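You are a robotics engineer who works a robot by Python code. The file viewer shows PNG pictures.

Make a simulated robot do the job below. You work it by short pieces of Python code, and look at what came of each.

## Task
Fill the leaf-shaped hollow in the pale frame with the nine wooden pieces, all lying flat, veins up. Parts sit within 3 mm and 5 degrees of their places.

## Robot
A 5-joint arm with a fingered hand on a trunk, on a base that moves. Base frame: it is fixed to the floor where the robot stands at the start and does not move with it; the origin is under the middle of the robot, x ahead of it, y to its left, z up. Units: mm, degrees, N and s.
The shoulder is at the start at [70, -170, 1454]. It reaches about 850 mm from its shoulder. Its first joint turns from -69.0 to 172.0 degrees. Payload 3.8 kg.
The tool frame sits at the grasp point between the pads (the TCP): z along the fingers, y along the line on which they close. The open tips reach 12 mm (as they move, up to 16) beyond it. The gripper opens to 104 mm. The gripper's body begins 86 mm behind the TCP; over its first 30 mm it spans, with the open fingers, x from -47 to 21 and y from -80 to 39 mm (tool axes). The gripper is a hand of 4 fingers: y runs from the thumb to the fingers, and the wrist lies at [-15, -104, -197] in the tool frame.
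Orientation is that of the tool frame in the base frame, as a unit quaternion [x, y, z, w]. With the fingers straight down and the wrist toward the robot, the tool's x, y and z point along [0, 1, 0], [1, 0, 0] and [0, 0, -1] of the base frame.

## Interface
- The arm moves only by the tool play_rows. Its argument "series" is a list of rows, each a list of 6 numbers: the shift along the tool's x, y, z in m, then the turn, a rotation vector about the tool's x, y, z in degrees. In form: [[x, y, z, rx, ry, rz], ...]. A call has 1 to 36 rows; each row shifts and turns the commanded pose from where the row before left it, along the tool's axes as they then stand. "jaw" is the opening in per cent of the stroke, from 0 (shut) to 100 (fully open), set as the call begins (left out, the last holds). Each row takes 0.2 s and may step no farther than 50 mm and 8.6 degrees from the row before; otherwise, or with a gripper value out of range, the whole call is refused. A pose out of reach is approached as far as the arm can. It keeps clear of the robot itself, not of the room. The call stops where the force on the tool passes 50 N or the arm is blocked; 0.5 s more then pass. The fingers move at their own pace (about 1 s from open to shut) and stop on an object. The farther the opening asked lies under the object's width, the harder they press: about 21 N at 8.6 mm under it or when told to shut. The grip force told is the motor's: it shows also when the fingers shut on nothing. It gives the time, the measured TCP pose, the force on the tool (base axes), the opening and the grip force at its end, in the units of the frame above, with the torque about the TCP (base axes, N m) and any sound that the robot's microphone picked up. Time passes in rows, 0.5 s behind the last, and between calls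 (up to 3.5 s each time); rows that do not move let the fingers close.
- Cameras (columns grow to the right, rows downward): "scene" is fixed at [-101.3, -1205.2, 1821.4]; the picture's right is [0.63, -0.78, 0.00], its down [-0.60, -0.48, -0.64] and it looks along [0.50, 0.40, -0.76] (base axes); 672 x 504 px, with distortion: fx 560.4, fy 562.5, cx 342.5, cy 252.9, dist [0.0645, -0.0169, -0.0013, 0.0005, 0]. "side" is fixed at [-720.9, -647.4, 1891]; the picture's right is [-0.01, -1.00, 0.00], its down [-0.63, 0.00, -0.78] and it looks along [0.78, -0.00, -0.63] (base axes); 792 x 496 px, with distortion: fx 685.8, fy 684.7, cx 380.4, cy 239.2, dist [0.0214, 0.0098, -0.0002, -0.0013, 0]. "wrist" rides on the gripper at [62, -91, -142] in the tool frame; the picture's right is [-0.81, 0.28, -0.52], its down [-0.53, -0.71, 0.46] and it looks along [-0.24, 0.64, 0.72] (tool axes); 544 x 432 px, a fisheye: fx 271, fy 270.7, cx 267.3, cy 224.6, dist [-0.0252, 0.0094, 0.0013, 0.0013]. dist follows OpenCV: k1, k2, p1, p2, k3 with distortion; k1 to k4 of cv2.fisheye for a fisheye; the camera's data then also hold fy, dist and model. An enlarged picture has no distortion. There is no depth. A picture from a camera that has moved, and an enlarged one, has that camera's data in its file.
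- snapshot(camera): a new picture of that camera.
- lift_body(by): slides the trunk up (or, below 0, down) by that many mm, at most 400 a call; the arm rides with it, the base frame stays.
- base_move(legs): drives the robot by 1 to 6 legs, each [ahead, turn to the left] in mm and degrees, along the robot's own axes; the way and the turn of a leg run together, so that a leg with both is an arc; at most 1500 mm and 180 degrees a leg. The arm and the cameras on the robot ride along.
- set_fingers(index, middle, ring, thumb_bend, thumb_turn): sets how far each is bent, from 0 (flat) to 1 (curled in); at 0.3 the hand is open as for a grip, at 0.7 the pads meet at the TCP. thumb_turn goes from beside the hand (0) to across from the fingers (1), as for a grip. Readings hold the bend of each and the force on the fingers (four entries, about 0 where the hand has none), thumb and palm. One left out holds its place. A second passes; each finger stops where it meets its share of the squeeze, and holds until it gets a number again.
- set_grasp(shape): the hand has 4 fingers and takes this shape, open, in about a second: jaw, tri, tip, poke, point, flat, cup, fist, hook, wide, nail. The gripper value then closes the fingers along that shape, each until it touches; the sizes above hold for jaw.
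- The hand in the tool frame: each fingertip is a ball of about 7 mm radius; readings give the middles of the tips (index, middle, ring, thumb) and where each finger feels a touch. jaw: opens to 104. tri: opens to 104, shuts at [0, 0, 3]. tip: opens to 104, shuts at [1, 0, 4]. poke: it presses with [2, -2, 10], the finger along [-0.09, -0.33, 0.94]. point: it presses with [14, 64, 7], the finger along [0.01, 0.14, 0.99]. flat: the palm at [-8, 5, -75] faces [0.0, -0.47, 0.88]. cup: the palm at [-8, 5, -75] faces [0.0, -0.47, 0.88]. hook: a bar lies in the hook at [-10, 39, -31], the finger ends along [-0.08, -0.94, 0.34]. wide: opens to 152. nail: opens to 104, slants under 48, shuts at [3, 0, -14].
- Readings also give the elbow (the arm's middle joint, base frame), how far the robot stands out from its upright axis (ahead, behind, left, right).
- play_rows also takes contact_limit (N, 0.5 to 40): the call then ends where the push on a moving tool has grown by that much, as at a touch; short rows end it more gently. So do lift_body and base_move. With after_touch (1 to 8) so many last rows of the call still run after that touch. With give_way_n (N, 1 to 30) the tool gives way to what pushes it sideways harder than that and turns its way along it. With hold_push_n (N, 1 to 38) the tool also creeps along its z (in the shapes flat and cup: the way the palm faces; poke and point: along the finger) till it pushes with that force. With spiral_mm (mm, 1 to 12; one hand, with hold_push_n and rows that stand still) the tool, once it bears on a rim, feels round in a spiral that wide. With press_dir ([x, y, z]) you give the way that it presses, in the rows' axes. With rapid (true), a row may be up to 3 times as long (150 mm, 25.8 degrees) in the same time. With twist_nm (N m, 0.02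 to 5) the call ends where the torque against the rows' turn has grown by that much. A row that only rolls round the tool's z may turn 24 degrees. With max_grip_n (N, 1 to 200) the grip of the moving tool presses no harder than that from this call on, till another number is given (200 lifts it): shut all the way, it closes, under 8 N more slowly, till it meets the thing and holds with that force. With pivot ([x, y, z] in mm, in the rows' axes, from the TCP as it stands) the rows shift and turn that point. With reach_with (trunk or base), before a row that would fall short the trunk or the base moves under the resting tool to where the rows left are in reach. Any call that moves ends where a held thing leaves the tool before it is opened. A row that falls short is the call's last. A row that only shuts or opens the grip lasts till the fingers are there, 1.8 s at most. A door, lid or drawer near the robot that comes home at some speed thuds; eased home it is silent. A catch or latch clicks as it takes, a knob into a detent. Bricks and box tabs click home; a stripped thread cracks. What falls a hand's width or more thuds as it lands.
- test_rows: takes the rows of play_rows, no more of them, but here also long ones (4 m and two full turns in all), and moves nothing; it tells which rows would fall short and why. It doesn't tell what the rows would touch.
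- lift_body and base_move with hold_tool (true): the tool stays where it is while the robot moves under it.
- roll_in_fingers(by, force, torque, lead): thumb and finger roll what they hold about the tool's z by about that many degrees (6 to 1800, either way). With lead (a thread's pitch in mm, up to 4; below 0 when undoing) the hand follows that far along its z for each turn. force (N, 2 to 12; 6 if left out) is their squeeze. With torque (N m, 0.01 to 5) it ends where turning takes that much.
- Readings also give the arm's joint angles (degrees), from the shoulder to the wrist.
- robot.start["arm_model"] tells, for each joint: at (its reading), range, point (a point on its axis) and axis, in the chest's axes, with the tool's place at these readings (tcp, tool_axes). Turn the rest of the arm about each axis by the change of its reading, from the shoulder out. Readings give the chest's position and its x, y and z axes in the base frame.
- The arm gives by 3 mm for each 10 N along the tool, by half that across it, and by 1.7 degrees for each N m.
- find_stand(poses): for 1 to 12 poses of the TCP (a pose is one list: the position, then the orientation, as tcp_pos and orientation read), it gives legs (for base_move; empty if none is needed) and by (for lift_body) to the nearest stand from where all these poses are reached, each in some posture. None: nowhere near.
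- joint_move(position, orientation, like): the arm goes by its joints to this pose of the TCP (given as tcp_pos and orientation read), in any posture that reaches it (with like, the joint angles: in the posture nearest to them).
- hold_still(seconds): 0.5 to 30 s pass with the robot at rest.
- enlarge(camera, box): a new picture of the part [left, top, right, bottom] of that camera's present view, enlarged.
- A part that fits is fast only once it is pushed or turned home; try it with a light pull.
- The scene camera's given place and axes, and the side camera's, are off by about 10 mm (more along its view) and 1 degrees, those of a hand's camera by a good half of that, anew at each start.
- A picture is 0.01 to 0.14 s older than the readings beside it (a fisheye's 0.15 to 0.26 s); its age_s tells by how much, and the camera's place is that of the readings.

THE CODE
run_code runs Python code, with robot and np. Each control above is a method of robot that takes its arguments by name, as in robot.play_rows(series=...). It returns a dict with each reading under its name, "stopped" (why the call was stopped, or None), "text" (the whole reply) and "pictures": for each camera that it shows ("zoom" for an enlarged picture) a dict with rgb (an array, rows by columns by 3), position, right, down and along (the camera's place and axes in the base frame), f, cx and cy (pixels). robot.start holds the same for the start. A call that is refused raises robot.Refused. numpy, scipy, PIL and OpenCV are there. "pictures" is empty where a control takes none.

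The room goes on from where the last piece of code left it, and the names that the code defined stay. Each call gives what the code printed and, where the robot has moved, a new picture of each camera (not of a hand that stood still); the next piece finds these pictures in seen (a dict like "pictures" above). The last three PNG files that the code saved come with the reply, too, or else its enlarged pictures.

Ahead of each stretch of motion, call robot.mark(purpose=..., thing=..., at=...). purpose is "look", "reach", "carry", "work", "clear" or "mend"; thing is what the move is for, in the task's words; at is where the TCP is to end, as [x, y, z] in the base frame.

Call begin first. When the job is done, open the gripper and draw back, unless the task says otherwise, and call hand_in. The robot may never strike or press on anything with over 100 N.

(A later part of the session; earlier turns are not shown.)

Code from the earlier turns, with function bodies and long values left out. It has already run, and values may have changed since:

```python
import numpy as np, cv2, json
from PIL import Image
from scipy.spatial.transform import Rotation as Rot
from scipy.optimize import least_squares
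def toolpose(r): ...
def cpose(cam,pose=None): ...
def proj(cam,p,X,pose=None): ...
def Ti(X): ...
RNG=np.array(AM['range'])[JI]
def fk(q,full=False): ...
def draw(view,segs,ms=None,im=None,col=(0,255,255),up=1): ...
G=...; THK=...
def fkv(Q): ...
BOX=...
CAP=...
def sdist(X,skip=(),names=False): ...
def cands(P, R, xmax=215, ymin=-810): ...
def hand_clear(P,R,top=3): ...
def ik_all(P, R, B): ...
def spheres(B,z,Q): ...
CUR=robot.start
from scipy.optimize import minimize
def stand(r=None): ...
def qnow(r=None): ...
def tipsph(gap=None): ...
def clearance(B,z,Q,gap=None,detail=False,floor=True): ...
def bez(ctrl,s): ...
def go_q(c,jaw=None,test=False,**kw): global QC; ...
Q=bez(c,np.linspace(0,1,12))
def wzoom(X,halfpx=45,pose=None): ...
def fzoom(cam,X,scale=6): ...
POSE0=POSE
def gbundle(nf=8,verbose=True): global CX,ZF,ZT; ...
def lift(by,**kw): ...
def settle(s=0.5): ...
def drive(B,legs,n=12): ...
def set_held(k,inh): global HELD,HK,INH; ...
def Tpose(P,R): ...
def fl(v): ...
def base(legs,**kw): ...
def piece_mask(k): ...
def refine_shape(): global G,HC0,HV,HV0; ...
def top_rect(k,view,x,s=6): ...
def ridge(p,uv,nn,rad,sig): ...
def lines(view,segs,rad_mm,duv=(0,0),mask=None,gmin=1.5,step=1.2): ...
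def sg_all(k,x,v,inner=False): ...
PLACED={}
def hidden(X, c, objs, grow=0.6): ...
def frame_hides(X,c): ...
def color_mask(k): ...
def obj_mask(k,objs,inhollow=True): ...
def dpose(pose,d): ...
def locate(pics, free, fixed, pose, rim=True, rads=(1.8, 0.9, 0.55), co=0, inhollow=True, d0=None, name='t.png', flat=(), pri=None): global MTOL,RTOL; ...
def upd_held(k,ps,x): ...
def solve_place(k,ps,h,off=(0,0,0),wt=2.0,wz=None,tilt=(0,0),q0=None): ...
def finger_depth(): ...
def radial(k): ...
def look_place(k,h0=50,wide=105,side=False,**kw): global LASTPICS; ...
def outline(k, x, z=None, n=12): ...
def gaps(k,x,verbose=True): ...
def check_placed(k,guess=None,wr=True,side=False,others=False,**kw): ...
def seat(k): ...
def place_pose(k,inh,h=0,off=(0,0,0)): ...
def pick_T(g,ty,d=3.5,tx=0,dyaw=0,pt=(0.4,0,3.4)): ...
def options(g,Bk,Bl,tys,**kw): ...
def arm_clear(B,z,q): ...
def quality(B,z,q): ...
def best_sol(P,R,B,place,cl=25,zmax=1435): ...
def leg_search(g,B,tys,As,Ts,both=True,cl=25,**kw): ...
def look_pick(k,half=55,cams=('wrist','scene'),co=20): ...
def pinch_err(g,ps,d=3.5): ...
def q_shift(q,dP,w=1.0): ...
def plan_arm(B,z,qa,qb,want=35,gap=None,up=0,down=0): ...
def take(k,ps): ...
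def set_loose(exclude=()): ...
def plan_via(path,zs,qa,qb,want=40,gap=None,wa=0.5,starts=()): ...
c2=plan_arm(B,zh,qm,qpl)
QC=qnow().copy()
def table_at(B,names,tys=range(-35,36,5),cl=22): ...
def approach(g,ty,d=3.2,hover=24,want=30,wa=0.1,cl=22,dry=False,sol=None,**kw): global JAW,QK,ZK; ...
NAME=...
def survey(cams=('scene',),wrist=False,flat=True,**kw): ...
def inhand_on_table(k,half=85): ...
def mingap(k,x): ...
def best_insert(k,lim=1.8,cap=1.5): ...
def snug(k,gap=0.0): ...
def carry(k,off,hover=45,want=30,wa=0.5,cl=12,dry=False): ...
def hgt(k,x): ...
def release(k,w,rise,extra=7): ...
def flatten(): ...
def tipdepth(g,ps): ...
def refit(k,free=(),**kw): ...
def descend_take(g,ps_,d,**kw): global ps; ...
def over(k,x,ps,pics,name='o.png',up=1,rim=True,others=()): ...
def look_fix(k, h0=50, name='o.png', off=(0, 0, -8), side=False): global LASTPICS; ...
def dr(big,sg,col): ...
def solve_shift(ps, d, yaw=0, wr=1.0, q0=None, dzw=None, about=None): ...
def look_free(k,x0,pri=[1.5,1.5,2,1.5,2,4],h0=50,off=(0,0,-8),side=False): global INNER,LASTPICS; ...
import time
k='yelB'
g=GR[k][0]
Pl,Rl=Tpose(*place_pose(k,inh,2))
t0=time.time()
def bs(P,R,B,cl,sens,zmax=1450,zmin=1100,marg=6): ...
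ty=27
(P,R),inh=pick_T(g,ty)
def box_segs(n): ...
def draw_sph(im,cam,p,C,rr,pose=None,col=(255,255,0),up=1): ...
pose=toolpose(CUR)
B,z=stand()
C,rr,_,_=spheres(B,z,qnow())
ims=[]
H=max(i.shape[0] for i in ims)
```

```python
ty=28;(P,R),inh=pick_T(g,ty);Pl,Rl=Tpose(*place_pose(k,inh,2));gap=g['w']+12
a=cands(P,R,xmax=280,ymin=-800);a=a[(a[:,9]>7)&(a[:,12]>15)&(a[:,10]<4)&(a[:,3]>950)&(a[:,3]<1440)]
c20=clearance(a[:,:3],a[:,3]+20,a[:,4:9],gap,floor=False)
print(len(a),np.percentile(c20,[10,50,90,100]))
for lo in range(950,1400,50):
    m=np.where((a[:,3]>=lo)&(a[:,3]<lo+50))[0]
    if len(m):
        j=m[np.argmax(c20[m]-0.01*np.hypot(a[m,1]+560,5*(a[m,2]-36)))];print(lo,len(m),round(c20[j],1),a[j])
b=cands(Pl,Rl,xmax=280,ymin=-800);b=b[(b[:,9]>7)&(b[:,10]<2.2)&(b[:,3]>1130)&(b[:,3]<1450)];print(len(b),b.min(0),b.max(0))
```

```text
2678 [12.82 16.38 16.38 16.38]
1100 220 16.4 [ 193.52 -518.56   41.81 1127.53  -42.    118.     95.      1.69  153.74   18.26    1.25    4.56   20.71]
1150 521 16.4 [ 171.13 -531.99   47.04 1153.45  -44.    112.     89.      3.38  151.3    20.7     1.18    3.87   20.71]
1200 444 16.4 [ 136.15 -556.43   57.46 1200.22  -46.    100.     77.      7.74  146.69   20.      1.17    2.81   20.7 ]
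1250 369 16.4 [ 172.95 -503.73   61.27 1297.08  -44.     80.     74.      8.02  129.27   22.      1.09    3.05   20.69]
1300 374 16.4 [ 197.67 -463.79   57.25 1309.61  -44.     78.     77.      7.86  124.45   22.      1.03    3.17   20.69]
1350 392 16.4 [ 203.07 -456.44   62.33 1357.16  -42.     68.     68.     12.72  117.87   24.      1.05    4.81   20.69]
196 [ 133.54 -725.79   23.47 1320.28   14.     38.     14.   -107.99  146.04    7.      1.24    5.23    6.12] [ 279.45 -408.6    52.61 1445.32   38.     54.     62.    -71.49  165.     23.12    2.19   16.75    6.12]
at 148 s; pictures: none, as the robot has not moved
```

```python
def one_leg(Ba,Bb):
    Ba=np.atleast_2d(Ba);Bb=np.atleast_2d(Bb);t=Bb[...,2]-Ba[...,2];m=np.radians(Ba[...,2]+t/2);d=Bb[...,:2]-Ba[...,:2]
    al=d[...,0]*np.cos(m)+d[...,1]*np.sin(m);lat=-d[...,0]*np.sin(m)+d[...,1]*np.cos(m);return al/np.sinc(np.radians(t)/2/np.pi),t,lat
B0,z0=stand();aa=a[c20>13.5];al,t,lat=one_leg(B0,aa[:,:3]);print('min lateral',np.sort(abs(lat))[:5])
for j in np.argsort(abs(lat))[:6]: print(round(al[j]),round(t[j]),round(lat[j]),aa[j])
bb=b[(b[:,9]>10)&(b[:,10]<1.9)&(b[:,3]<1425)]
A2,T2,L2=one_leg(aa[:,None,:3],bb[None,:,:3]);cost=np.hypot(A2,5*T2)+4*abs(L2)+0.7*(np.hypot(al,5*t)+2*abs(lat))[:,None]+0.4*(z0-aa[:,3])[:,None]+0.4*abs(aa[:,3,None]-bb[None,:,3])
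for o in np.argsort(cost.ravel())[:8]:
    i,j=np.unravel_index(o,cost.shape);print(round(cost[i,j]),aa[i],'\n     leg',round(A2[i,j]),round(T2[i,j]),round(L2[i,j]),bb[j])
```

```text
min lateral [0.33 0.87 1.12 1.59 2.06]
29 54 0 [ 196.23 -714.53   93.3  1426.92  -30.     54.     44.      9.18  122.72   36.      1.64   10.41   20.69]
-59 47 -1 [ 159.68 -792.21   86.24 1263.3   -50.     88.     68.     -2.7   156.48   15.52    1.08    1.39   20.71]
-56 50 -1 [ 162.51 -790.3    89.17 1286.06  -48.     82.     65.     -1.79  152.28   18.      1.18    2.52   20.71]
-33 53 -2 [ 173.83 -770.01   92.58 1339.23  -42.     70.     59.      0.4   141.36   24.      1.42    6.19   20.7 ]
29 52 -2 [ 198.58 -716.14   91.64 1416.06  -32.     56.     50.      5.49  124.13   34.      1.68   10.99   20.69]
-42 50 -2 [ 169.52 -778.21   89.46 1304.49  -46.     78.     65.     -2.34  148.03   20.      1.24    3.58   20.7 ]
460 [ 158.86 -657.76   63.47 1200.25  -48.    104.     83.     -2.69  155.15   16.85    0.98    2.78   20.71] 
     leg 17 -18 1 [ 167.33 -643.33   45.97 1357.5    34.     48.     14.    -85.69  161.1    10.9     1.85    7.73    6.12]
464 [ 156.34 -655.64   62.36 1191.15  -48.    106.     83.     -1.97  156.34   15.66    1.      3.13   20.71] 
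     leg 16 -16 -2 [ 167.33 -643.33   45.97 1357.5    34.     48.     14.    -85.69  161.1    10.9     1.85    7.73    6.12]
465 [ 149.72 -664.49   58.38 1147.22  -48.    116.     83.      0.52  163.45    8.55    1.06    5.06   20.72] 
     leg 28 -12 -1 [ 167.33 -643.33   45.97 1357.5    34.     48.     14.    -85.69  161.1    10.9     1.85    7.73    6.12]
465 [ 168.35 -635.23   52.88 1132.03  -46.    120.     89.     -1.23  163.42    8.58    1.07    5.49   20.72] 
     leg -7 -7 -4 [ 167.33 -643.33   45.97 1357.5    34.     48.     14.    -85.69  161.1    10.9     1.85    7.73    6.12]
469 [ 222.51 -574.72   76.68 1430.07  -34.     54.     59.      7.96  112.58   32.      1.34    9.57   20.69] 
     leg -6 -38 0 [ 219.58 -579.88   39.01 1405.26   28.     44.     17.    -80.24  161.55   10.45    1.52    6.56    6.12]
470 [ 208.89 -599.6    75.49 1385.45  -38.     62.     68.      1.9   120.43   28.      1.31    7.69   20.69] 
     leg 23 -36 2 [ 219.58 -579.88   39.01 1405.26   28.     44.     17.    -80.24  161.55   10.45    1.52    6.56    6.12]
470 [ 208.89 -599.6    75.49 1385.45  -38.     62.     68.      1.9   120.43   28.      1.31    7.69   20.69] 
     leg 35 -36 0 [ 227.94 -570.89   39.01 1413.74   28.     44.     14.    -77.24  161.55   10.45    1.43    6.04    6.12]
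471 [ 208.89 -599.6    75.49 1385.45  -38.     62.     68.      1.9   120.43   28.      1.31    7.69   20.69] 
     leg -1 -36 4 [ 204.79 -598.34   39.01 1387.08   28.     44.     23.    -86.24  161.55   10.45    1.72    7.92    6.12]
at 148 s; pictures: none, as the robot has not moved
```

```python
def robust(P,R,B,cl,sens,zmax=1458,marg=4,e=(10,10,2)):
    n=0;zs=[]
    for d in [(0,0,0)]+[(sx*e[0],sy*e[1],sh*e[2]) for sx in(-1,1) for sy in(-1,1) for sh in(-1,1)]:
        s=bs(P,R,np.array(B,float)+d,cl,sens,zmax=zmax,zmin=1050,marg=marg);n+=s is not None
        if s is not None: zs.append(s[3])
    return n,(round(min(zs)),round(max(zs))) if zs else None
for xx in (190,210,230,250):
    print('x',xx,list(range(30,46,2)))
    for yy in range(-680,-519,30):
        print('  ',yy,[robust(Pl,Rl,[xx,yy,hh],3,3.0)[0] for hh in range(30,46,2)])
```

```text
x 190 [30, 32, 34, 36, 38, 40, 42, 44]
   -680 [0, 0, 0, 2, 4, 6, 6, 3]
   -650 [0, 0, 1, 3, 6, 7, 6, 3]
   -620 [0, 1, 2, 6, 7, 6, 4, 1]
   -590 [0, 2, 2, 7, 5, 5, 2, 0]
   -560 [0, 2, 2, 6, 3, 3, 0, 0]
   -530 [0, 2, 2, 5, 2, 2, 0, 0]
x 210 [30, 32, 34, 36, 38, 40, 42, 44]
   -680 [0, 0, 1, 3, 4, 4, 2, 1]
   -650 [0, 1, 3, 6, 7, 6, 4, 1]
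   -620 [1, 3, 6, 8, 7, 5, 2, 0]
   -590 [2, 4, 7, 8, 6, 3, 1, 0]
   -560 [2, 6, 7, 6, 4, 1, 0, 0]
   -530 [2, 7, 5, 4, 2, 0, 0, 0]
x 230 [30, 32, 34, 36, 38, 40, 42, 44]
   -680 [0, 1, 1, 2, 1, 1, 0, 0]
   -650 [1, 3, 5, 6, 4, 2, 1, 0]
   -620 [3, 6, 8, 9, 5, 4, 0, 0]
   -590 [5, 7, 9, 6, 5, 1, 0, 0]
   -560 [7, 8, 8, 5, 3, 0, 0, 0]
   -530 [7, 9, 5, 4, 0, 0, 0, 0]
x 250 [30, 32, 34, 36, 38, 40, 42, 44]
   -680 [0, 1, 0, 1, 0, 0, 0, 0]
   -650 [2, 3, 3, 2, 1, 0, 0, 0]
   -620 [5, 6, 8, 6, 3, 2, 0, 0]
   -590 [7, 9, 9, 5, 4, 0, 0, 0]
   -560 [9, 9, 7, 4, 2, 0, 0, 0]
   -530 [9, 8, 5, 3, 0, 0, 0, 0]
at 148 s; pictures: none, as the robot has not moved
```

```python
BP=np.array([238,-598,34.3])
res=[]
for t1 in range(35,75,3):
    for a1 in range(-70,170,20):
        B1=drive(B0,[(a1,t1)],1)[-1]
        if B1[1]<-800: continue
        s=bs(P,R,B1,15,4,zmax=1440,zmin=1100,marg=10)
        if s is None: continue
        al,t,lat=one_leg(B1,BP);c=clearance(B1,s[3]+20,s[4:9][None],gap,floor=False)[0]
        res.append((abs(lat[0]),a1,t1,al[0],t[0],lat[0],c,s))
res.sort(key=lambda r:r[0])
for r in res[:12]: print(np.round(r[1:7],1),r[7],robust(P,R,r[7][:3],12,5,zmax=1460))
```

```text
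[-50.   68.  213.2 -73.1  -1.   16.4] [ 171.78 -785.68  107.43 1396.7   -30.04   54.92   22.01   21.2   133.42   20.01    1.54    5.65   20.68] (5, (1373, 1414))
[-30.   65.  192.1 -70.1   2.1  16.4] [ 176.41 -767.54  104.43 1409.56  -28.97   54.1    25.4    19.32  130.11   23.4     1.52    6.27   20.68] (7, (1383, 1425))
[-50.   65.  212.3 -70.1   3.   16.4] [ 170.53 -785.55  104.43 1390.13  -32.75   57.31   31.09   15.76  134.59   29.09    1.62    7.1    20.68] (8, (1360, 1405))
[ 10.   62.  150.9 -67.1   4.4  16.4] [ 188.41 -731.55  101.43 1437.93  -24.61   50.46   22.42   21.75  122.98   20.42    1.38    5.72   20.68] (5, (1414, 1452))
[-10.   62.  171.  -67.1   5.2  16.4] [ 182.03 -749.49  101.43 1421.13  -28.13   53.26   28.88   17.46  126.92   26.88    1.52    7.08   20.68] (7, (1392, 1435))
[-30.   62.  191.2 -67.1   6.1  16.4] [ 175.66 -767.43  101.43 1400.35  -31.96   56.67   34.82   13.72  131.55   32.82    1.62    7.9    20.68] (9, (1368, 1426))
[-50.   62.  211.3 -67.1   6.9  16.4] [ 169.28 -785.37  101.43 1376.77  -35.88   60.61   39.81   10.78  136.72   30.12    1.64    7.85   20.68] (9, (1344, 1407))
[ 10.   59.  149.9 -64.1   8.4  16.4] [ 188.66 -731.6    98.43 1431.36  -27.54   52.41   32.5    15.6   123.86   30.5     1.53    8.05   20.68] (8, (1400, 1446))
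[-10.   59.  170.  -64.1   9.2  16.4] [ 181.78 -749.45   98.43 1409.14  -31.39   56.04   38.67   11.68  128.65   34.61    1.62    8.8    20.68] (9, (1375, 1438))
[-30.   59.  190.2 -64.1  10.1  16.4] [ 174.91 -767.3    98.43 1384.29  -35.32   60.22   43.83    8.6   133.99   30.68    1.63    8.52   20.68] (9, (1349, 1417))
[-50.   59.  210.3 -64.1  10.9  16.4] [ 168.03 -785.15   98.43 1358.5   -39.1    64.72   47.69    6.49  139.61   26.9     1.58    7.46   20.68] (9, (1325, 1393))
[ 10.   56.  148.8 -61.1  12.3  16.4] [ 188.91 -731.65   95.43 1416.43  -31.05   55.44   42.65    9.63  125.88   34.95    1.64    9.75   20.68] (9, (1380, 1448))
at 148 s; pictures: none, as the robot has not moved
```

```python
legs=[(0,57.5)];path=drive(B0,legs,16);B1=path[-1];s=bs(P,R,B1,15,4,zmax=1450);print(s)
qv=plan_via(path,z0,QC,s[4:9],want=45,gap=gap,wa=0.4)
```

```text
[ 185.22 -740.52   96.93 1412.98  -31.19   55.73   40.64   10.66  127.25   34.81    1.63    9.27   20.68]
via q [ -44.39   51.98  109.97 -100.58  163.37] tcp(table) [  640.5  -1079.96  1000.41] tool z [ 0.11 -0.44 -0.89] [(46, 'b1', 10, 15), (46, 'tr', 27, 16), (69, 'trunk', 27, 16)]
at 148 s; pictures: none, as the robot has not moved
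```

```python
def via_opt(path,z,qa,qb,want=45,gap=None,wj=0.25,n=12,seed=0,z2=None):
    # pose held while the base drives: least hand travel before and after
    rng=np.random.default_rng(seed);m=len(path);zs=np.broadcast_to(z,(m,));pa=fk(qa)[0];pb=fk(qb)[0]+[0,0,0 if z2 is None else z2-zs[-1]]
    def cost(q):
        p=fk(q)[0];return np.linalg.norm(p-pa)+np.linalg.norm(p-pb)+wj*10*(np.linalg.norm(q-qa)+np.linalg.norm(q-qb))
    def con(q): return np.r_[clearance(path,zs,np.tile(q,(m,1)),gap)-want,np.hypot(*fk(q)[0][:2])-340]
    out=[]
    for i in range(n):
        q0=qa+(qb-qa)*rng.random()+rng.normal(0,20,5);q0=np.clip(q0,RNG[:,0]+6,RNG[:,1]-6)
        o=minimize(lambda q:cost(q)/100,q0,constraints=[{'type':'ineq','fun':lambda q:con(q)/100}],bounds=np.c_[RNG[:,0]+6,RNG[:,1]-6],method='SLSQP',options={'maxiter':60,'eps':1e-3})
        if con(o.x).min()>-2: out.append((cost(o.x),o.x))
    out.sort(key=lambda o:o[0])
    for c,q in out[:3]: print(round(c),q,'tcp start',spheres(path[0],zs[0],q)[2][0],'end',spheres(path[-1],zs[-1],q)[2][0],clearance(path,zs,np.tile(q,(m,1)),gap,True))
    return out[0][1]
t0=time.time();qv=via_opt(path,z0,QC,s[4:9],want=50,gap=gap);print(time.time()-t0)
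```

```text
788 [-51.95  57.42  97.52 -76.24 140.75] tcp start [  650.45 -1140.97   958.6 ] end [ 772.92 -563.31  958.6 ] [(50, 'b1', 4, 16), (50, 'p_stem', 27, 6), (50, 'tr', 9, 16)]
871 [ -27.75   48.89  120.26 -109.    133.35] tcp start [ 691.35 -951.22 1043.47] end [ 634.86 -426.86 1043.47] [(50, 'leaves', 27, 16), (50, 'trunk', 28, 14), (52, 'tr', 26, 14)]
935 [-54.5   69.97 126.73 -92.29 129.85] tcp start [ 659.99 -994.67 1047.44] end [ 654.66 -476.66 1047.44] [(50, 'b1', 27, 13), (50, 'trunk', 28, 15), (56, 'tr', 26, 15)]
21.549651861190796
at 148 s; pictures: none, as the robot has not moved
```

```python
pth=np.vstack([path,np.tile(path[-1],(3,1))]);zs=np.r_[np.full(len(path),z0),z0-20,z0-40,z0-55]
qv=via_opt(pth,zs,QC,s[4:9],want=55,gap=gap,n=8,z2=s[3]+20)
c1=plan_arm(B0,z0,QC,qv,gap=gap,want=35);go_q(c1,test=True)
c2=plan_arm(B1,s[3]+20,qv,s[4:9],gap=gap,want=30)
Q=bez(c2,np.linspace(0,1,12));print(np.c_[spheres(B1,s[3]+20,Q)[2],clearance(B1,s[3]+20,Q,gap)].round())
```

```text
1038 [ -28.83   56.73  132.51 -105.85  140.97] tcp start [ 718.27 -892.81 1111.28] end [ 600.07 -372.77 1056.28] [(55, 'leaves', 27, 19), (55, 'trunk', 26, 12), (67, 'shelf', 28, 8)]
arm path: clearance [(51, 'p_stem', 26, 0), (58, 'p_green', 26, 0), (58, 'p_purple', 27, 0)] len 186 short -1
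8 every row is in reach
fingertips at the last pose, as now bent (base frame): [[351.0, -1111.0, 1109.0], [319.0, -1085.0, 1149.0], [301.0, -1083.0, 1150.0], [348.0, -1072.0, 1107.0]]
arm path: clearance [(28, 'shelf', 6, 47), (43, 'sample', 6, 47), (53, 'sign', 25, 47)] len 1188 short 28
Traceback (most recent call last):
  File "code109", line 4, in <module>
    c2=plan_arm(B1,s[3]+20,qv,s[4:9],gap=gap,want=30)
  File "code59", line 20, in plan_arm
    assert short<12
           ^^^^^^^^
AssertionError
at 148 s; pictures: scene, wrist, side
```

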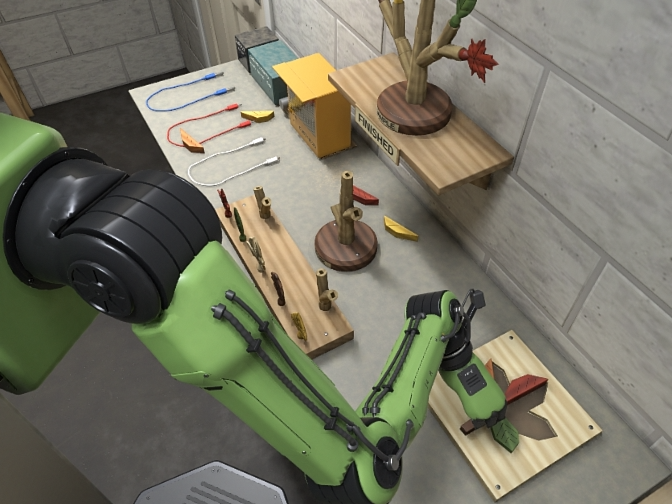

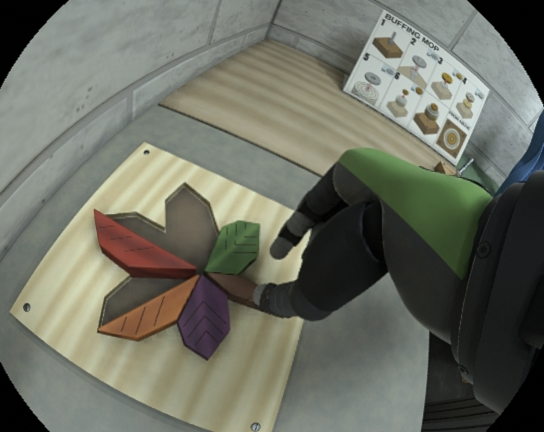

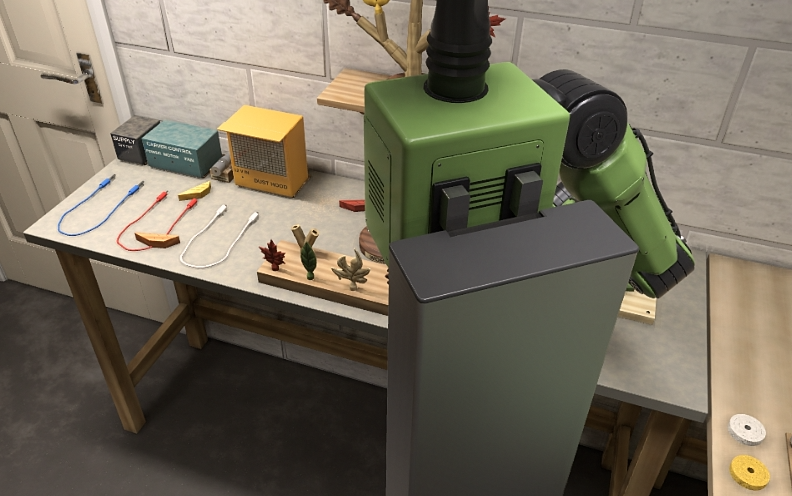

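```python
def q_at(B,z,Pt,Rt,q0,wr=1.0):
    def res(q):
        _,_,p,R_=spheres(B,z,q);return np.r_[p[0]-Pt,np.degrees(Rot.from_matrix(R_[0]@Rt.T).as_rotvec())*wr]
    return least_squares(res,q0,bounds=(RNG[:,0]+3,RNG[:,1]-3)).x
zh=s[3]+20
for dz in (0,20):
  print('dz',dz,'cols dy',list(range(0,-201,-25)))
  for dx in (20,0,-20,-40,-60,-80,-100,-130):
    row=[]
    for dy in range(0,-201,-25):
        q=q_at(B1,zh,P+[dx,dy,20+dz],R,s[4:9]);c=clearance(B1,zh,q[None],gap,True);c=[e for e in c if e[1] not in('table',)][0];row.append('%3d %-5s'%(c[0],c[1][:5]))
    print(dx,' '.join(row))
```

```text
dz 0 cols dy [0, -25, -50, -75, -100, -125, -150, -175, -200]
20  10 brk1    4 brk1    8 brk1   17 wall   16 wall   18 wall   19 wall   19 wall   19 wall 
0  16 brk1    9 brk1    8 shelf  15 shelf  30 wall   33 wall   33 wall   33 wall   33 wall 
-20  19 shelf  12 shelf   5 shelf   9 shelf  28 shelf  47 wall   47 wall   47 wall   48 wall 
-40   9 tb     17 shelf   9 shelf   7 shelf  20 shelf  62 wall   62 wall   63 wall   63 wall 
-60  -2 tb      8 tb     20 shelf  13 shelf  15 shelf  38 shelf  78 wall   78 wall   79 wall 
-80 -10 tb      0 tb     15 tb     30 shelf  19 shelf  28 shelf  90 tb     87 frame  79 frame
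-100 -13 tb     -3 tb     10 tb     25 tb     24 shelf  23 shelf  82 tb     81 frame  74 frame
-130 -21 tr    -13 tb      0 tb     17 tb     28 tb     34 shelf  48 shelf  72 frame  66 frame
dz 20 cols dy [0, -25, -50, -75, -100, -125, -150, -175, -200]
20  -4 shelf -11 shelf -13 shelf   0 shelf  12 wall   14 wall   14 wall   15 wall   15 wall 
0  -4 shelf -12 shelf -17 shelf  -5 shelf  23 shelf  28 wall   29 wall   29 wall   29 wall 
-20   1 shelf  -7 shelf -16 shelf -10 shelf  16 shelf  43 wall   43 wall   44 wall   44 wall 
-40   5 trunk   2 shelf  -5 shelf -11 shelf   8 shelf  59 wall   59 wall   59 wall   59 wall 
-60  -4 trunk  11 trunk   3 shelf  -9 shelf   4 shelf  36 shelf  73 shelf  74 wall   74 wall 
-80 -12 tr      1 tr     15 shelf  -5 shelf  -4 shelf  29 shelf  83 shelf  89 wall   90 wall 
-100 -23 tr     -6 tr     16 shelf  -1 shelf  -4 shelf  20 shelf  90 tb     94 frame  87 frame
-130 -28 tr     -8 tr      1 tb      8 shelf   7 shelf  20 shelf  80 rack   80 rack   80 frame
at 148 s; pictures: none, as the robot has not moved
```

```python
from scipy.special import comb
def bern(n,s): return comb(n-1,np.arange(n))*s[:,None]**np.arange(n)*(1-s[:,None])**(n-1-np.arange(n))
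def clr2(B,z,Q,gap):
    # clearance from obstacles, and height over table and frame, apart
    C,rr,p,R_=spheres(B,z,Q);s=tipsph(gap);C=np.concatenate([C,p[:,None]+np.einsum('nij,kj->nki',R_,s[:,:3])],1);rr=np.r_[rr,s[:,3]]
    D=sdist(C,names=True);fl_=np.minimum(D.pop('table'),D.pop('frame'))-rr;return np.stack([(d-rr).min(1) for d in D.values()],1),fl_.min(1),list(D)
def plan_free(B,z,way,want=30,wfl=14,gap=None,n=8,ramp=(400,400),N=44,nfev=40):
    way=np.array(way);s=np.linspace(0,1,N);Bm=bern(n,s);u=np.r_[0,np.cumsum(np.linalg.norm(np.diff(way,axis=0),axis=1)**.7)];u/=u[-1]
    Q0=np.stack([np.interp(s,u,way[:,j]) for j in range(5)],1);rhs=Q0-Bm[:,:1]*way[0]-Bm[:,-1:]*way[-1];c0=np.linalg.solve(Bm[:,1:-1].T@Bm[:,1:-1]+1e-3*np.eye(n-2),Bm[:,1:-1].T@rhs+1e-3*Q0[np.linspace(0,N-1,n).astype(int)[1:-1]])
    ce,fe,_=clr2(B,z,way[[0,-1]],gap)
    def ctrl(x): return np.vstack([way[0],x.reshape(-1,5),way[-1]])
    def res(x):
        c=ctrl(x);Q=Bm@c;p=fkv(Q)[0];d0=np.linalg.norm(p-p[0],axis=1);d1=np.linalg.norm(p-p[-1],axis=1);cl,f,_=clr2(B,z,Q,gap)
        need=np.minimum(want,np.minimum(ce[0]+0.25*d0[:,None],ce[1]+0.25*d1[:,None]));nf=np.minimum(wfl,np.minimum(fe[0]+0.6*d0,fe[1]+0.6*d1))
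        return np.r_[(np.maximum(need-cl,0)**1.5).ravel()*0.6,np.maximum(nf-f,0)*4,np.maximum(0,4-np.minimum(Q-RNG[:,0],RNG[:,1]-Q)).ravel()*10,np.diff(p,axis=0).ravel()*0.3,np.diff(Q,axis=0).ravel()*0.8,np.diff(c,2,axis=0).ravel()*0.08]
    o=least_squares(res,c0.ravel(),x_scale=10,max_nfev=nfev);c=ctrl(o.x);Q=bern(n,np.linspace(0,1,80))@c;cl,f,nm=clr2(B,z,Q,gap);m=cl.min(0)
    print('free path: len',round(np.linalg.norm(np.diff(fkv(Q)[0],axis=0),axis=1).sum()),[(nm[j],round(m[j]),int(cl[:,j].argmin())) for j in np.argsort(m)[:5]],'floor',round(f[4:-4].min()))
    return list(c)
def show_path(B,z,c,gap=None,n=12):
    Q=bez(c,np.linspace(0,1,n));cl,f,nm=clr2(B,z,Q,gap);p=spheres(B,z,Q)[2]
    for i in range(n): print('   ',p[i].round(),Q[i].round(),nm[cl[i].argmin()],round(cl[i].min()),'floor',round(f[i]))
t0=time.time();qk=s[4:9];zk=s[3]
qv=np.array([-51.95,57.42,97.52,-76.24,140.75])
wp=[q_at(B1,zk+18,P+d,R,qk) for d in ([-110,-140,50],[-80,-80,22],[-45,-35,18])]
cin=plan_free(B1,zk+18,[wp[0],wp[1],wp[2],qk],gap=gap);show_path(B1,zk+18,cin,gap)
set_held(k,inh);wp=[q_at(B1,zk,P+d,R,qk) for d in ([0,-30,10],[-15,-80,12],[-50,-150,30],[-90,-220,70])]
cout=plan_free(B1,zk,[qk]+wp,gap=g['w']-4,wfl=10);show_path(B1,zk,cout,g['w']-4);set_held(None,None);print(time.time()-t0)
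```

```text
free path: len 270 [('brk1', 17, 79), ('shelf', 20, 79), ('trunk', 29, 75), ('wall', 30, 45), ('tr', 32, 74)] floor 14
    [ 778. -605.  915.] [-29.  46.   5.  76. 121.] tb 83 floor 49
    [ 802. -605.  909.] [-36.  49.  15.  65. 127.] shelf 66 floor 40
    [ 828. -604.  904.] [-42.  52.  25.  51. 134.] shelf 46 floor 33
    [ 852. -606.  898.] [-48.  55.  34.  37. 141.] shelf 42 floor 26
    [ 871. -611.  890.] [-52.  57.  42.  21. 148.] brk1 35 floor 19
    [ 885. -614.  885.] [-55.  58.  49.   7. 153.] shelf 32 floor 15
    [ 892. -607.  882.] [-55.  59.  54.  -5. 156.] shelf 29 floor 14
    [ 895. -587.  881.] [-52.  58.  57. -13. 156.] shelf 29 floor 14
    [ 894. -555.  880.] [-47.  58.  57. -15. 153.] shelf 30 floor 14
    [ 893. -518.  880.] [-42.  57.  54. -12. 147.] shelf 30 floor 14
    [ 889. -485.  882.] [-36.  57.  48.  -2. 138.] shelf 26 floor 17
    [ 882. -463.  888.] [-31.  56.  41.  11. 127.] brk1 17 floor 23
free path: len 266 [('tr', 21, 0), ('brk1', 21, 5), ('tb', 29, 17), ('trunk', 31, 0), ('wall', 34, 7)] floor -4
    [ 882. -463.  870.] [-31.  56.  41.  11. 127.] tr 21 floor -3
    [ 881. -463.  876.] [-20.  52.  22.  32. 115.] brk1 22 floor 0
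    [ 876. -474.  885.] [-16.  51.  12.  44. 109.] brk1 27 floor 8
    [ 870. -498.  888.] [-17.  51.   7.  51. 108.] tb 30 floor 12
    [ 864. -527.  889.] [-20.  51.   6.  55. 109.] tb 31 floor 12
    [ 855. -553.  890.] [-24.  50.   7.  58. 111.] tb 37 floor 13
    [ 844. -574.  893.] [-27.  50.   8.  61. 114.] tb 44 floor 13
    [ 831. -591.  894.] [-30.  50.   9.  63. 117.] tb 52 floor 12
    [ 817. -610.  895.] [-33.  49.  10.  66. 120.] tb 63 floor 11
    [ 806. -634.  899.] [-36.  48.   9.  70. 122.] tb 83 floor 14
    [ 799. -662.  912.] [-39.  48.   8.  74. 124.] wall 86 floor 26
    [ 798. -685.  936.] [-41.  49.   5.  80. 126.] wall 79 floor 49
21.797627449035645
at 148 s; pictures: none, as the robot has not moved
```

```python
def via_from(path,zs,qa,qb,seeds,want=45,gap=None,wj=0.25):
    m=len(path);zs=np.broadcast_to(zs,(m,));pa=fk(qa)[0];pb=fk(qb)[0]
    def cost(q):
        p=fk(q)[0];return np.linalg.norm(p-pa)+np.linalg.norm(p-pb)+wj*10*(np.linalg.norm(q-qa)+np.linalg.norm(q-qb))
    def con(q):
        cl,f,_=clr2(path,zs,np.tile(q,(m,1)),gap);return np.r_[cl.min(0)-want,f.min()-30]
    out=[]
    for q0 in seeds:
        o=minimize(lambda q:cost(q)/100,q0,constraints=[{'type':'ineq','fun':lambda q:con(q)/100}],bounds=np.c_[RNG[:,0]+6,RNG[:,1]-6],method='SLSQP',options={'maxiter':60,'eps':1e-3})
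        out.append((cost(o.x)+20*max(0,-con(o.x).min()),o.x))
    out.sort(key=lambda o:o[0])
    for c,q in out[:2]: print(round(c),q,'tcp start',spheres(path[0],zs[0],q)[2][0],'end',spheres(path[-1],zs[-1],q)[2][0],clearance(path,zs,np.tile(q,(m,1)),gap,True))
    return out[0][1]
qpre=q_at(B1,zk+18,P+[-70,-170,40],R@Rot.from_euler('y',8,degrees=True).as_matrix(),np.array([-36,48,15,60,122.]));print(qpre)
pth=np.vstack([path,np.tile(path[-1],(2,1))]);zs=np.r_[np.full(len(path),z0),z0-20,z0-45]
qv=via_from(pth,zs,QC,qpre,[np.array([-52,57,97.5,-76,141.]),np.array([-55,60,90,-60,141.]),np.array([-40,50,60,-30,130.])],want=42,gap=gap)
qv2=via_from(path,z0,QC,qpre,[np.array([-52,57,97.5,-76,141.]),np.array([-55,60,90,-60,141.]),np.array([-40,50,60,-30,130.])],want=55,gap=gap)
```

```text
[-32.16  47.05   5.    67.5  124.9 ]
880 [-58.74  61.82  88.57 -58.4  129.4 ] tcp start [  648.75 -1194.83   946.17] end [ 817.44 -593.69  901.17] [(30, 'table', 27, 18), (42, 'b1', 25, 18), (42, 'p_stem', 27, 8)]
881 [-57.51  62.86  89.37 -57.44 131.63] tcp start [  667.74 -1176.39   948.39] end [ 812.09 -567.77  903.39] [(32, 'table', 27, 18), (42, 'b1', 25, 18), (42, 'p_stem', 27, 7)]
875 [-46.98  54.93  91.12 -84.27 125.66] tcp start [  639.46 -1184.18   965.49] end [ 803.46 -595.8   965.49] [(55, 'b1', 3, 16), (55, 'p_stem', 27, 7), (55, 'tr', 0, 15)]
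877 [-46.92  54.91  91.09 -84.31 125.45] tcp start [  639.51 -1184.13   965.48] end [ 803.45 -595.73  965.48] [(55, 'b1', 3, 16), (55, 'p_stem', 27, 7), (55, 'tr', 0, 15)]
at 148 s; pictures: none, as the robot has not moved
```

```python
JAW=gap/1.04
c1=plan_arm(B0,z0,QC,qv2,gap=gap,want=35)
robot.mark(purpose='reach',thing=NAME[k],at=fl(Ti(P)))
go_q(c1,jaw=JAW);base(legs);settle()
B1,z1=stand();print(ik_all(P,R,B1));print(clearance(B1,z1,QC[None],gap,True))
```

```text
arm path: clearance [(36, 'p_stem', 27, 0), (46, 'p_green', 26, 0), (53, 'frame', 27, 0)] len 282 short 0
rows 10 q-qc [-0.22  0.07  0.28 -0.33  0.04]
base: stopped None stand [ 185.33 -740.8    97.84] 1475.5 gap 34.6 clock 154.4 q-qc [-0.22 -0.03  0.28 -0.33  0.04]
[[ 185.35 -740.58   97.79 1417.78  -30.15   54.77   37.8    12.3   126.57   35.8     1.61    8.91   20.68]]
[(48, 'tr', 9, 0), (54, 'b1', 3, 0), (56, 'trunk', 0, 0)]
at 155 s; pictures: scene, wrist, side
```

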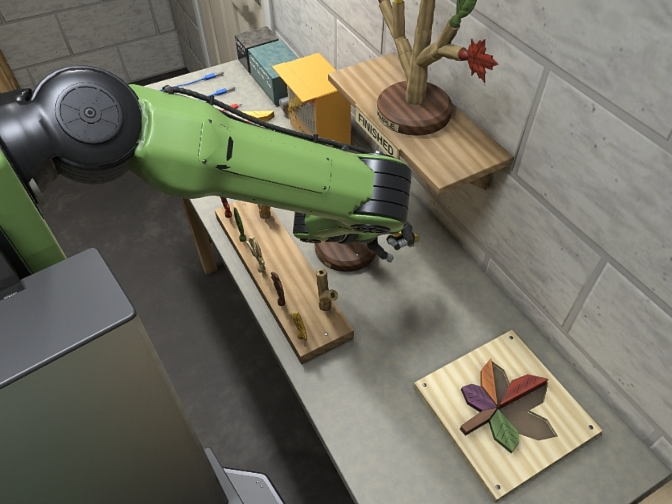

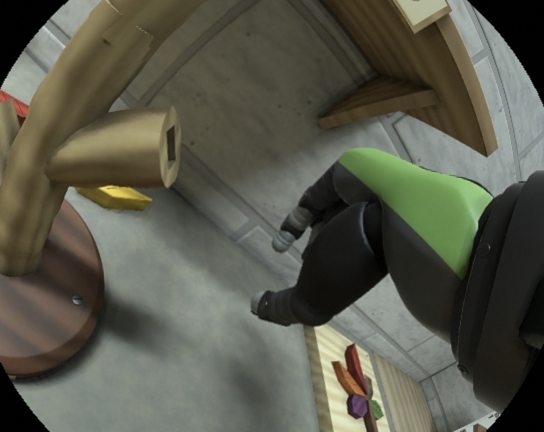

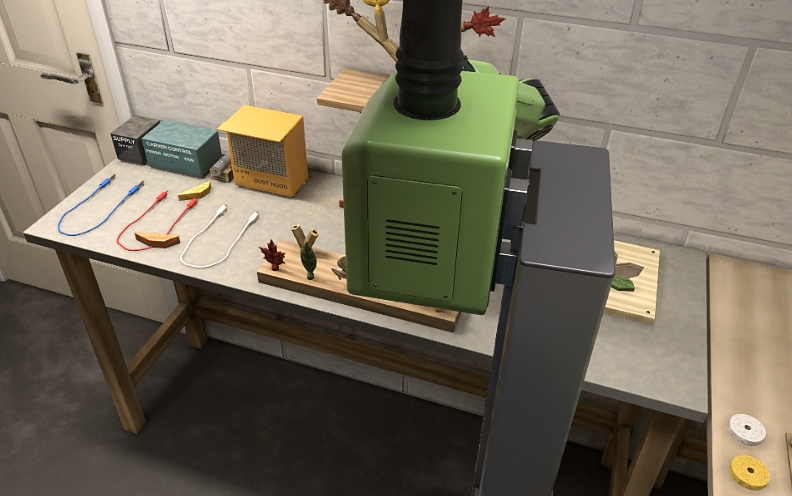

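```python
pose=toolpose(CUR);pw=seen['wrist'];v=('wrist',pw,pose);im=cv2.resize(pw['rgb'],None,fx=2,fy=2,interpolation=cv2.INTER_CUBIC)
for n in ('shelf','sign','brk1'): im=draw(v,box_segs(n),im=im,up=2)
for n in ('trunk','tr'):
    a,b,r=CAP[n];draw_sph(im,'wrist',pw,np.linspace(a,b,5),[r]*5,pose,col=(255,0,0),up=2)
im=draw(v,sg_all(k,POSE0[k],v),im=im,up=2)
wz=wzoom(np.r_[G[:2],ZF],55);v2=('wrist',wz,pose);im2=cv2.resize(wz['rgb'],None,fx=1.55,fy=1.55,interpolation=cv2.INTER_CUBIC)
im2=np.pad(im2,((0,im.shape[0]-im2.shape[0]),(0,0),(0,0)))
Image.fromarray(np.hstack([im,im2])).save('m.png')
```

```text
at 155 s; pictures: m.png
```

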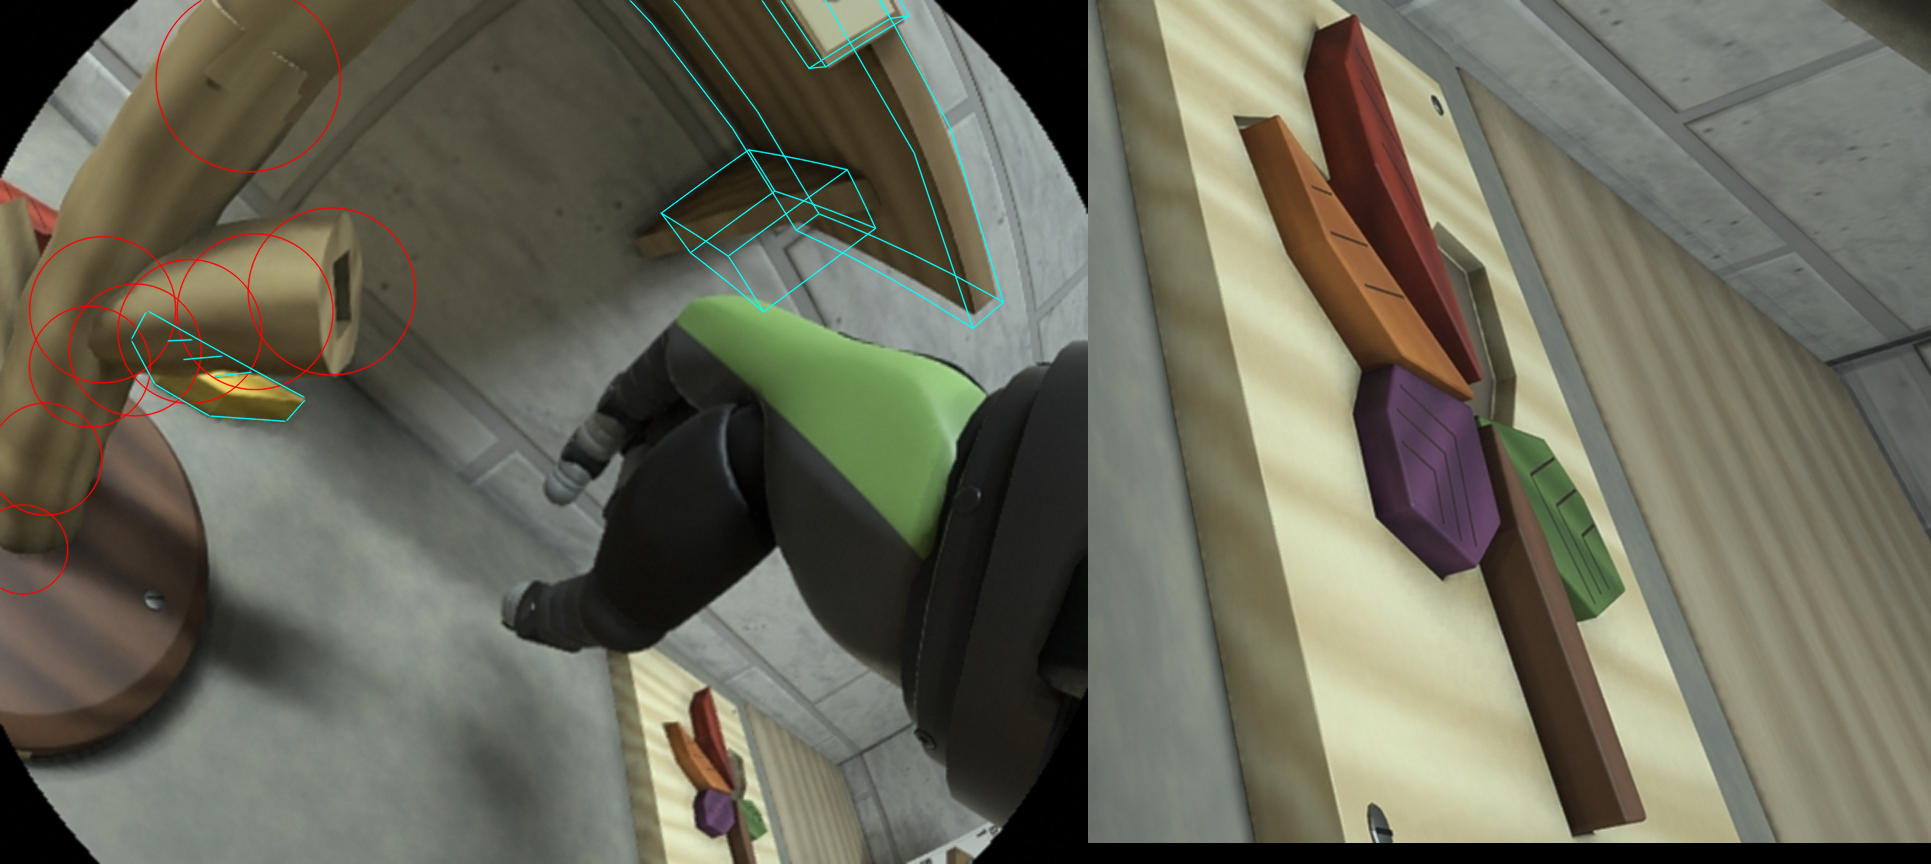

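```python
BOX['brk1']=([872,-612,1105],[990,-580,1146]);BOX['brk1b']=([915,-612,1075],[990,-580,1146]);BOX['brk1c']=([950,-612,1040],[990,-580,1146])
X=np.r_[G[:2],ZF+10]+np.r_[10,-5,0];pics=[('scene',fzoom('scene',X,5.0)),('wrist',wzoom(X,55))]
INNER=True
p2,ob=locate(pics,dict(PLACED),{},toolpose(CUR),pri=[2,2,2,2,3,3],co=12)
INNER=False
print(THK)
```

```text
tool d [ 1.04  1.07 -0.52 -0.19  0.04  0.  ] | fit [('sc', 'purple', 11, 0.6), ('sc', 'green', 13, 0.6), ('sc', 'redB', 10, 0.5), ('sc', 'orgB', 8, 0.9), ('sc', 'stem', 6, 0.9), ('wr', 'purple', 11, 1.3), ('wr', 'green', 10, 0.8), ('wr', 'redB', 6, 1.6), ('wr', 'orgB', 5, 1.4), ('wr', 'stem', 5, 0.5), ('wr', 'rim', 7, 1.0)]
   purple vs slot [ 0.48  0.42 -0.34  0.74 -0.57  0.47] sd [0.06 0.05 0.07 0.14 0.11 0.2 ]
   green vs slot [-0.44 -0.48 -0.13  0.01  0.51  0.23] sd [0.05 0.04 0.07 0.1  0.12 0.16]
   redB vs slot [ 0.19  0.49 -0.1  -0.12 -0.18  0.13] sd [0.09 0.04 0.07 0.06 0.2  0.12]
   orgB vs slot [-1.98 -0.34  2.97  0.41  0.4  -0.09] sd [0.11 0.1  0.15 0.13 0.47 0.37]
   stem vs slot [ 0.14  0.69 -0.79  0.04 -2.31  0.36] sd [0.11 0.08 0.1  0.12 0.38 0.15]
{'yelA': np.float64(20.086189567602705), 'orgA': np.float64(22.97916240036687), 'purple': np.float64(17.819338352136587), 'redA': np.float64(20.711305070619506), 'yelB': np.float64(20.430488323208557), 'green': np.float64(17.801988993373595), 'redB': np.float64(23.797943388294005), 'stem': np.float64(22.057345363222982), 'orgB': np.float64(20.784845658075344)}
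at 155 s; pictures: t.png
```

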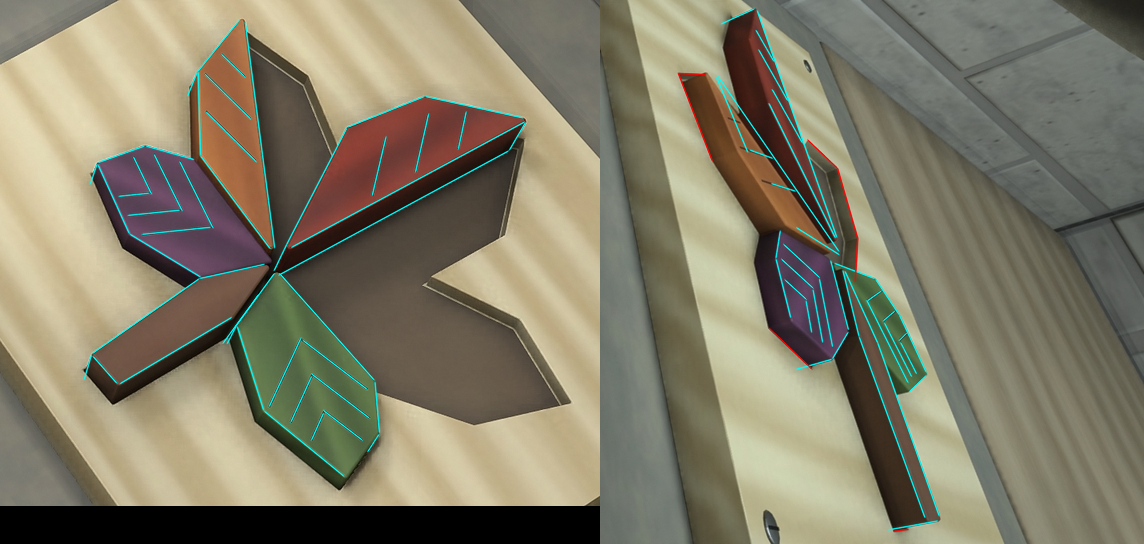

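```python
survey(name=None);flatten();set_loose(exclude=[k])
s=bs(P,R,B1,15,4,zmax=1450);qk,zk=s[4:9],s[3];zh=zk+19
print('lowering now:',[clearance(B1,zz,QC[None],gap,True)[0] for zz in (z1,z1-20,zh)])
RNG0=RNG.copy();print(RNG0)
RNG=RNG0.copy();RNG[2,0]=10
t0=time.time()
wp=[q_at(B1,zh,P+d,R,np.array([-36,50,25,40,130.])) for d in ([-60,-170,35],[-15,-90,20])]
wp=[np.array([-50,55,65,-25,132.]),np.array([-42,53,33,33,128.]),np.array([-28,52,22,35,120.])]
cin=plan_free(B1,zh,[QC]+wp+[qk],gap=gap,wfl=25,n=9);show_path(B1,zh,cin,gap,16);print(time.time()-t0)
RNG=RNG0.copy()
```

```text
tool d [0. 0. 0. 0. 0. 0.] | fit [('sc', 'purple', 10, 0.4), ('sc', 'green', 11, 0.6), ('sc', 'redB', 9, 0.4), ('sc', 'orgB', 6, 0.7), ('sc', 'stem', 3, 0.7)]
   purple vs slot [ 0.36  0.34 -0.    1.22 -0.    0.  ] sd [0.05 0.05 0.05 0.14 0.03 0.03]
   green vs slot [-0.53 -0.47  0.    0.    0.   -0.  ] sd [0.06 0.04 0.05 0.13 0.03 0.03]
   redB vs slot [ 0.04  0.46  0.   -0.1  -0.   -0.  ] sd [0.09 0.04 0.05 0.06 0.03 0.03]
   orgB vs slot [-0.05  0.11  0.    0.34  0.   -0.  ] sd [0.07 0.08 0.05 0.11 0.03 0.03]
   stem vs slot [ 0.05  0.43  0.    0.14 -0.   -0.  ] sd [0.29 0.13 0.05 0.21 0.03 0.03]
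  gaps purple {'frame': [0.82, 0.23, 0.17, 0.16], 'notch': [1.42, 0.53], 'orgB': 0.4, 'stem': 1.09}
  gaps green {'frame': [0.32, 0.17, 0.16, 0.2], 'notch': [0.87, 0.8], 'stem': 1.97}
  gaps redB {'frame': [0.43, 0.22], 'notch': [3.38, 0.24], 'orgB': 2.95}
  gaps orgB {'frame': [0.3, 0.41], 'notch': [3.32, 0.65], 'purple': 0.4, 'redB': 2.95}
  gaps stem {'frame': [1.0, 0.57, 0.19], 'notch': [1.27, 0.39], 'purple': 1.09, 'green': 1.97}
lowering now: [(48, 'tr', 9, 0), (37, 'b1', 3, 0), (22, 'b1', 3, 0)]
[[ -66.  170.]
 [ -23.  147.]
 [   2.  144.]
 [-115.  115.]
 [-172.  172.]]
free path: len 317 [('shelf', 20, 79), ('b1', 22, 0), ('brk1', 24, 78), ('wall', 29, 36), ('tr', 29, 12)] floor 25
    [ 801. -587.  927.] [-47.  55.  91. -84. 126.] b1 22 floor 52
    [ 821. -595.  920.] [-52.  58.  89. -74. 129.] b1 27 floor 46
    [ 841. -606.  910.] [-56.  59.  84. -62. 134.] tr 30 floor 37
    [ 860. -620.  902.] [-59.  60.  78. -50. 138.] tr 34 floor 30
    [ 877. -634.  896.] [-61.  60.  72. -38. 142.] tr 53 floor 26
    [ 888. -644.  893.] [-62.  60.  66. -25. 145.] shelf 37 floor 25
    [ 893. -648.  892.] [-62.  60.  59. -12. 147.] shelf 28 floor 26
    [ 892. -642.  893.] [-60.  59.  52.   1. 148.] wall 29 floor 25
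    [ 885. -629.  895.] [-56.  58.  46.  13. 148.] wall 32 floor 25
    [ 876. -607.  897.] [-51.  56.  40.  22. 148.] brk1 30 floor 25
    [ 867. -580.  897.] [-45.  55.  34.  30. 147.] brk1 30 floor 26
    [ 859. -549.  896.] [-38.  53.  29.  35. 145.] shelf 30 floor 25
    [ 856. -517.  895.] [-33.  52.  27.  36. 142.] shelf 29 floor 25
    [ 860. -490.  893.] [-28.  52.  26.  33. 139.] shelf 28 floor 25
    [ 872. -470.  892.] [-27.  53.  30.  25. 134.] shelf 25 floor 25
    [ 882. -463.  889.] [-30.  55.  38.  12. 127.] shelf 20 floor 24
13.849834442138672
at 155 s; pictures: 365_zoom.png
```

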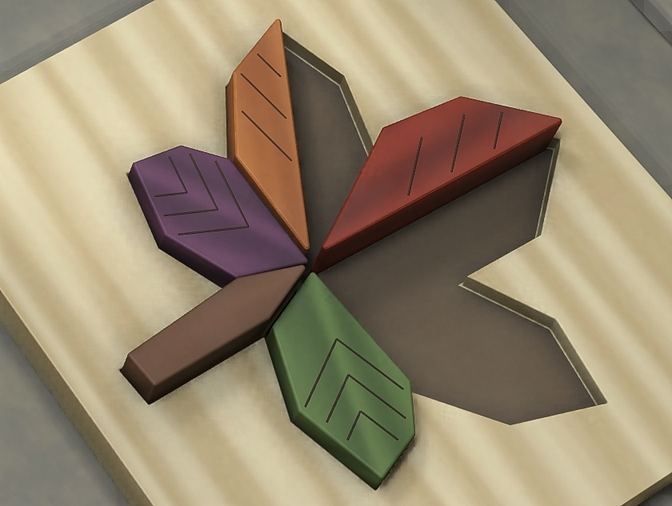

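```python
go_q(cin,test=True,vmm=30)
lift(zh-z1+1);B1,zz=stand();print(zz-zh)
assert -2.5<zz-zh<4.5
go_q(cin,vmm=30,vdeg=7);settle();ps=look_pick(k,half=75);pinch_err(g,ps);print(CUR['contact_force'],clearance(*stand(),qnow()[None],gap,True))
```

```text
21 every row is in reach
fingertips at the last pose, as now bent (base frame): [[679.0, -750.0, 924.0], [648.0, -780.0, 964.0], [644.0, -798.0, 965.0], [629.0, -748.0, 924.0]]
lift -37.7 stopped None tcp [533.2, -836.9, 928.1] F [0.4, -0.5, -0.2] chest z 1439.5 q-qc [ 0.08 -0.23 -0.22  0.07 -0.26]
2.7156948840522546
rows 21 q-qc [-0.95  0.43  1.2  -0.7   0.63]
tool d [-0.73 -1.12 -0.02  0.03 -0.01  0.05] | fit [('wr', 'yelB', 7, 0.6)]
tips in grip frame (x along, y across, z below top): [[0.6, 23.8, -15.5], [-0.4, -26.3, -17.1]] half width 11.8
[-0.4, -0.5, 0.0] [(20, 'shelf', 24, 0), (24, 'table', 27, 0), (25, 'brk1', 25, 0)]
at 161 s; pictures: scene, wrist, side, t.png
```

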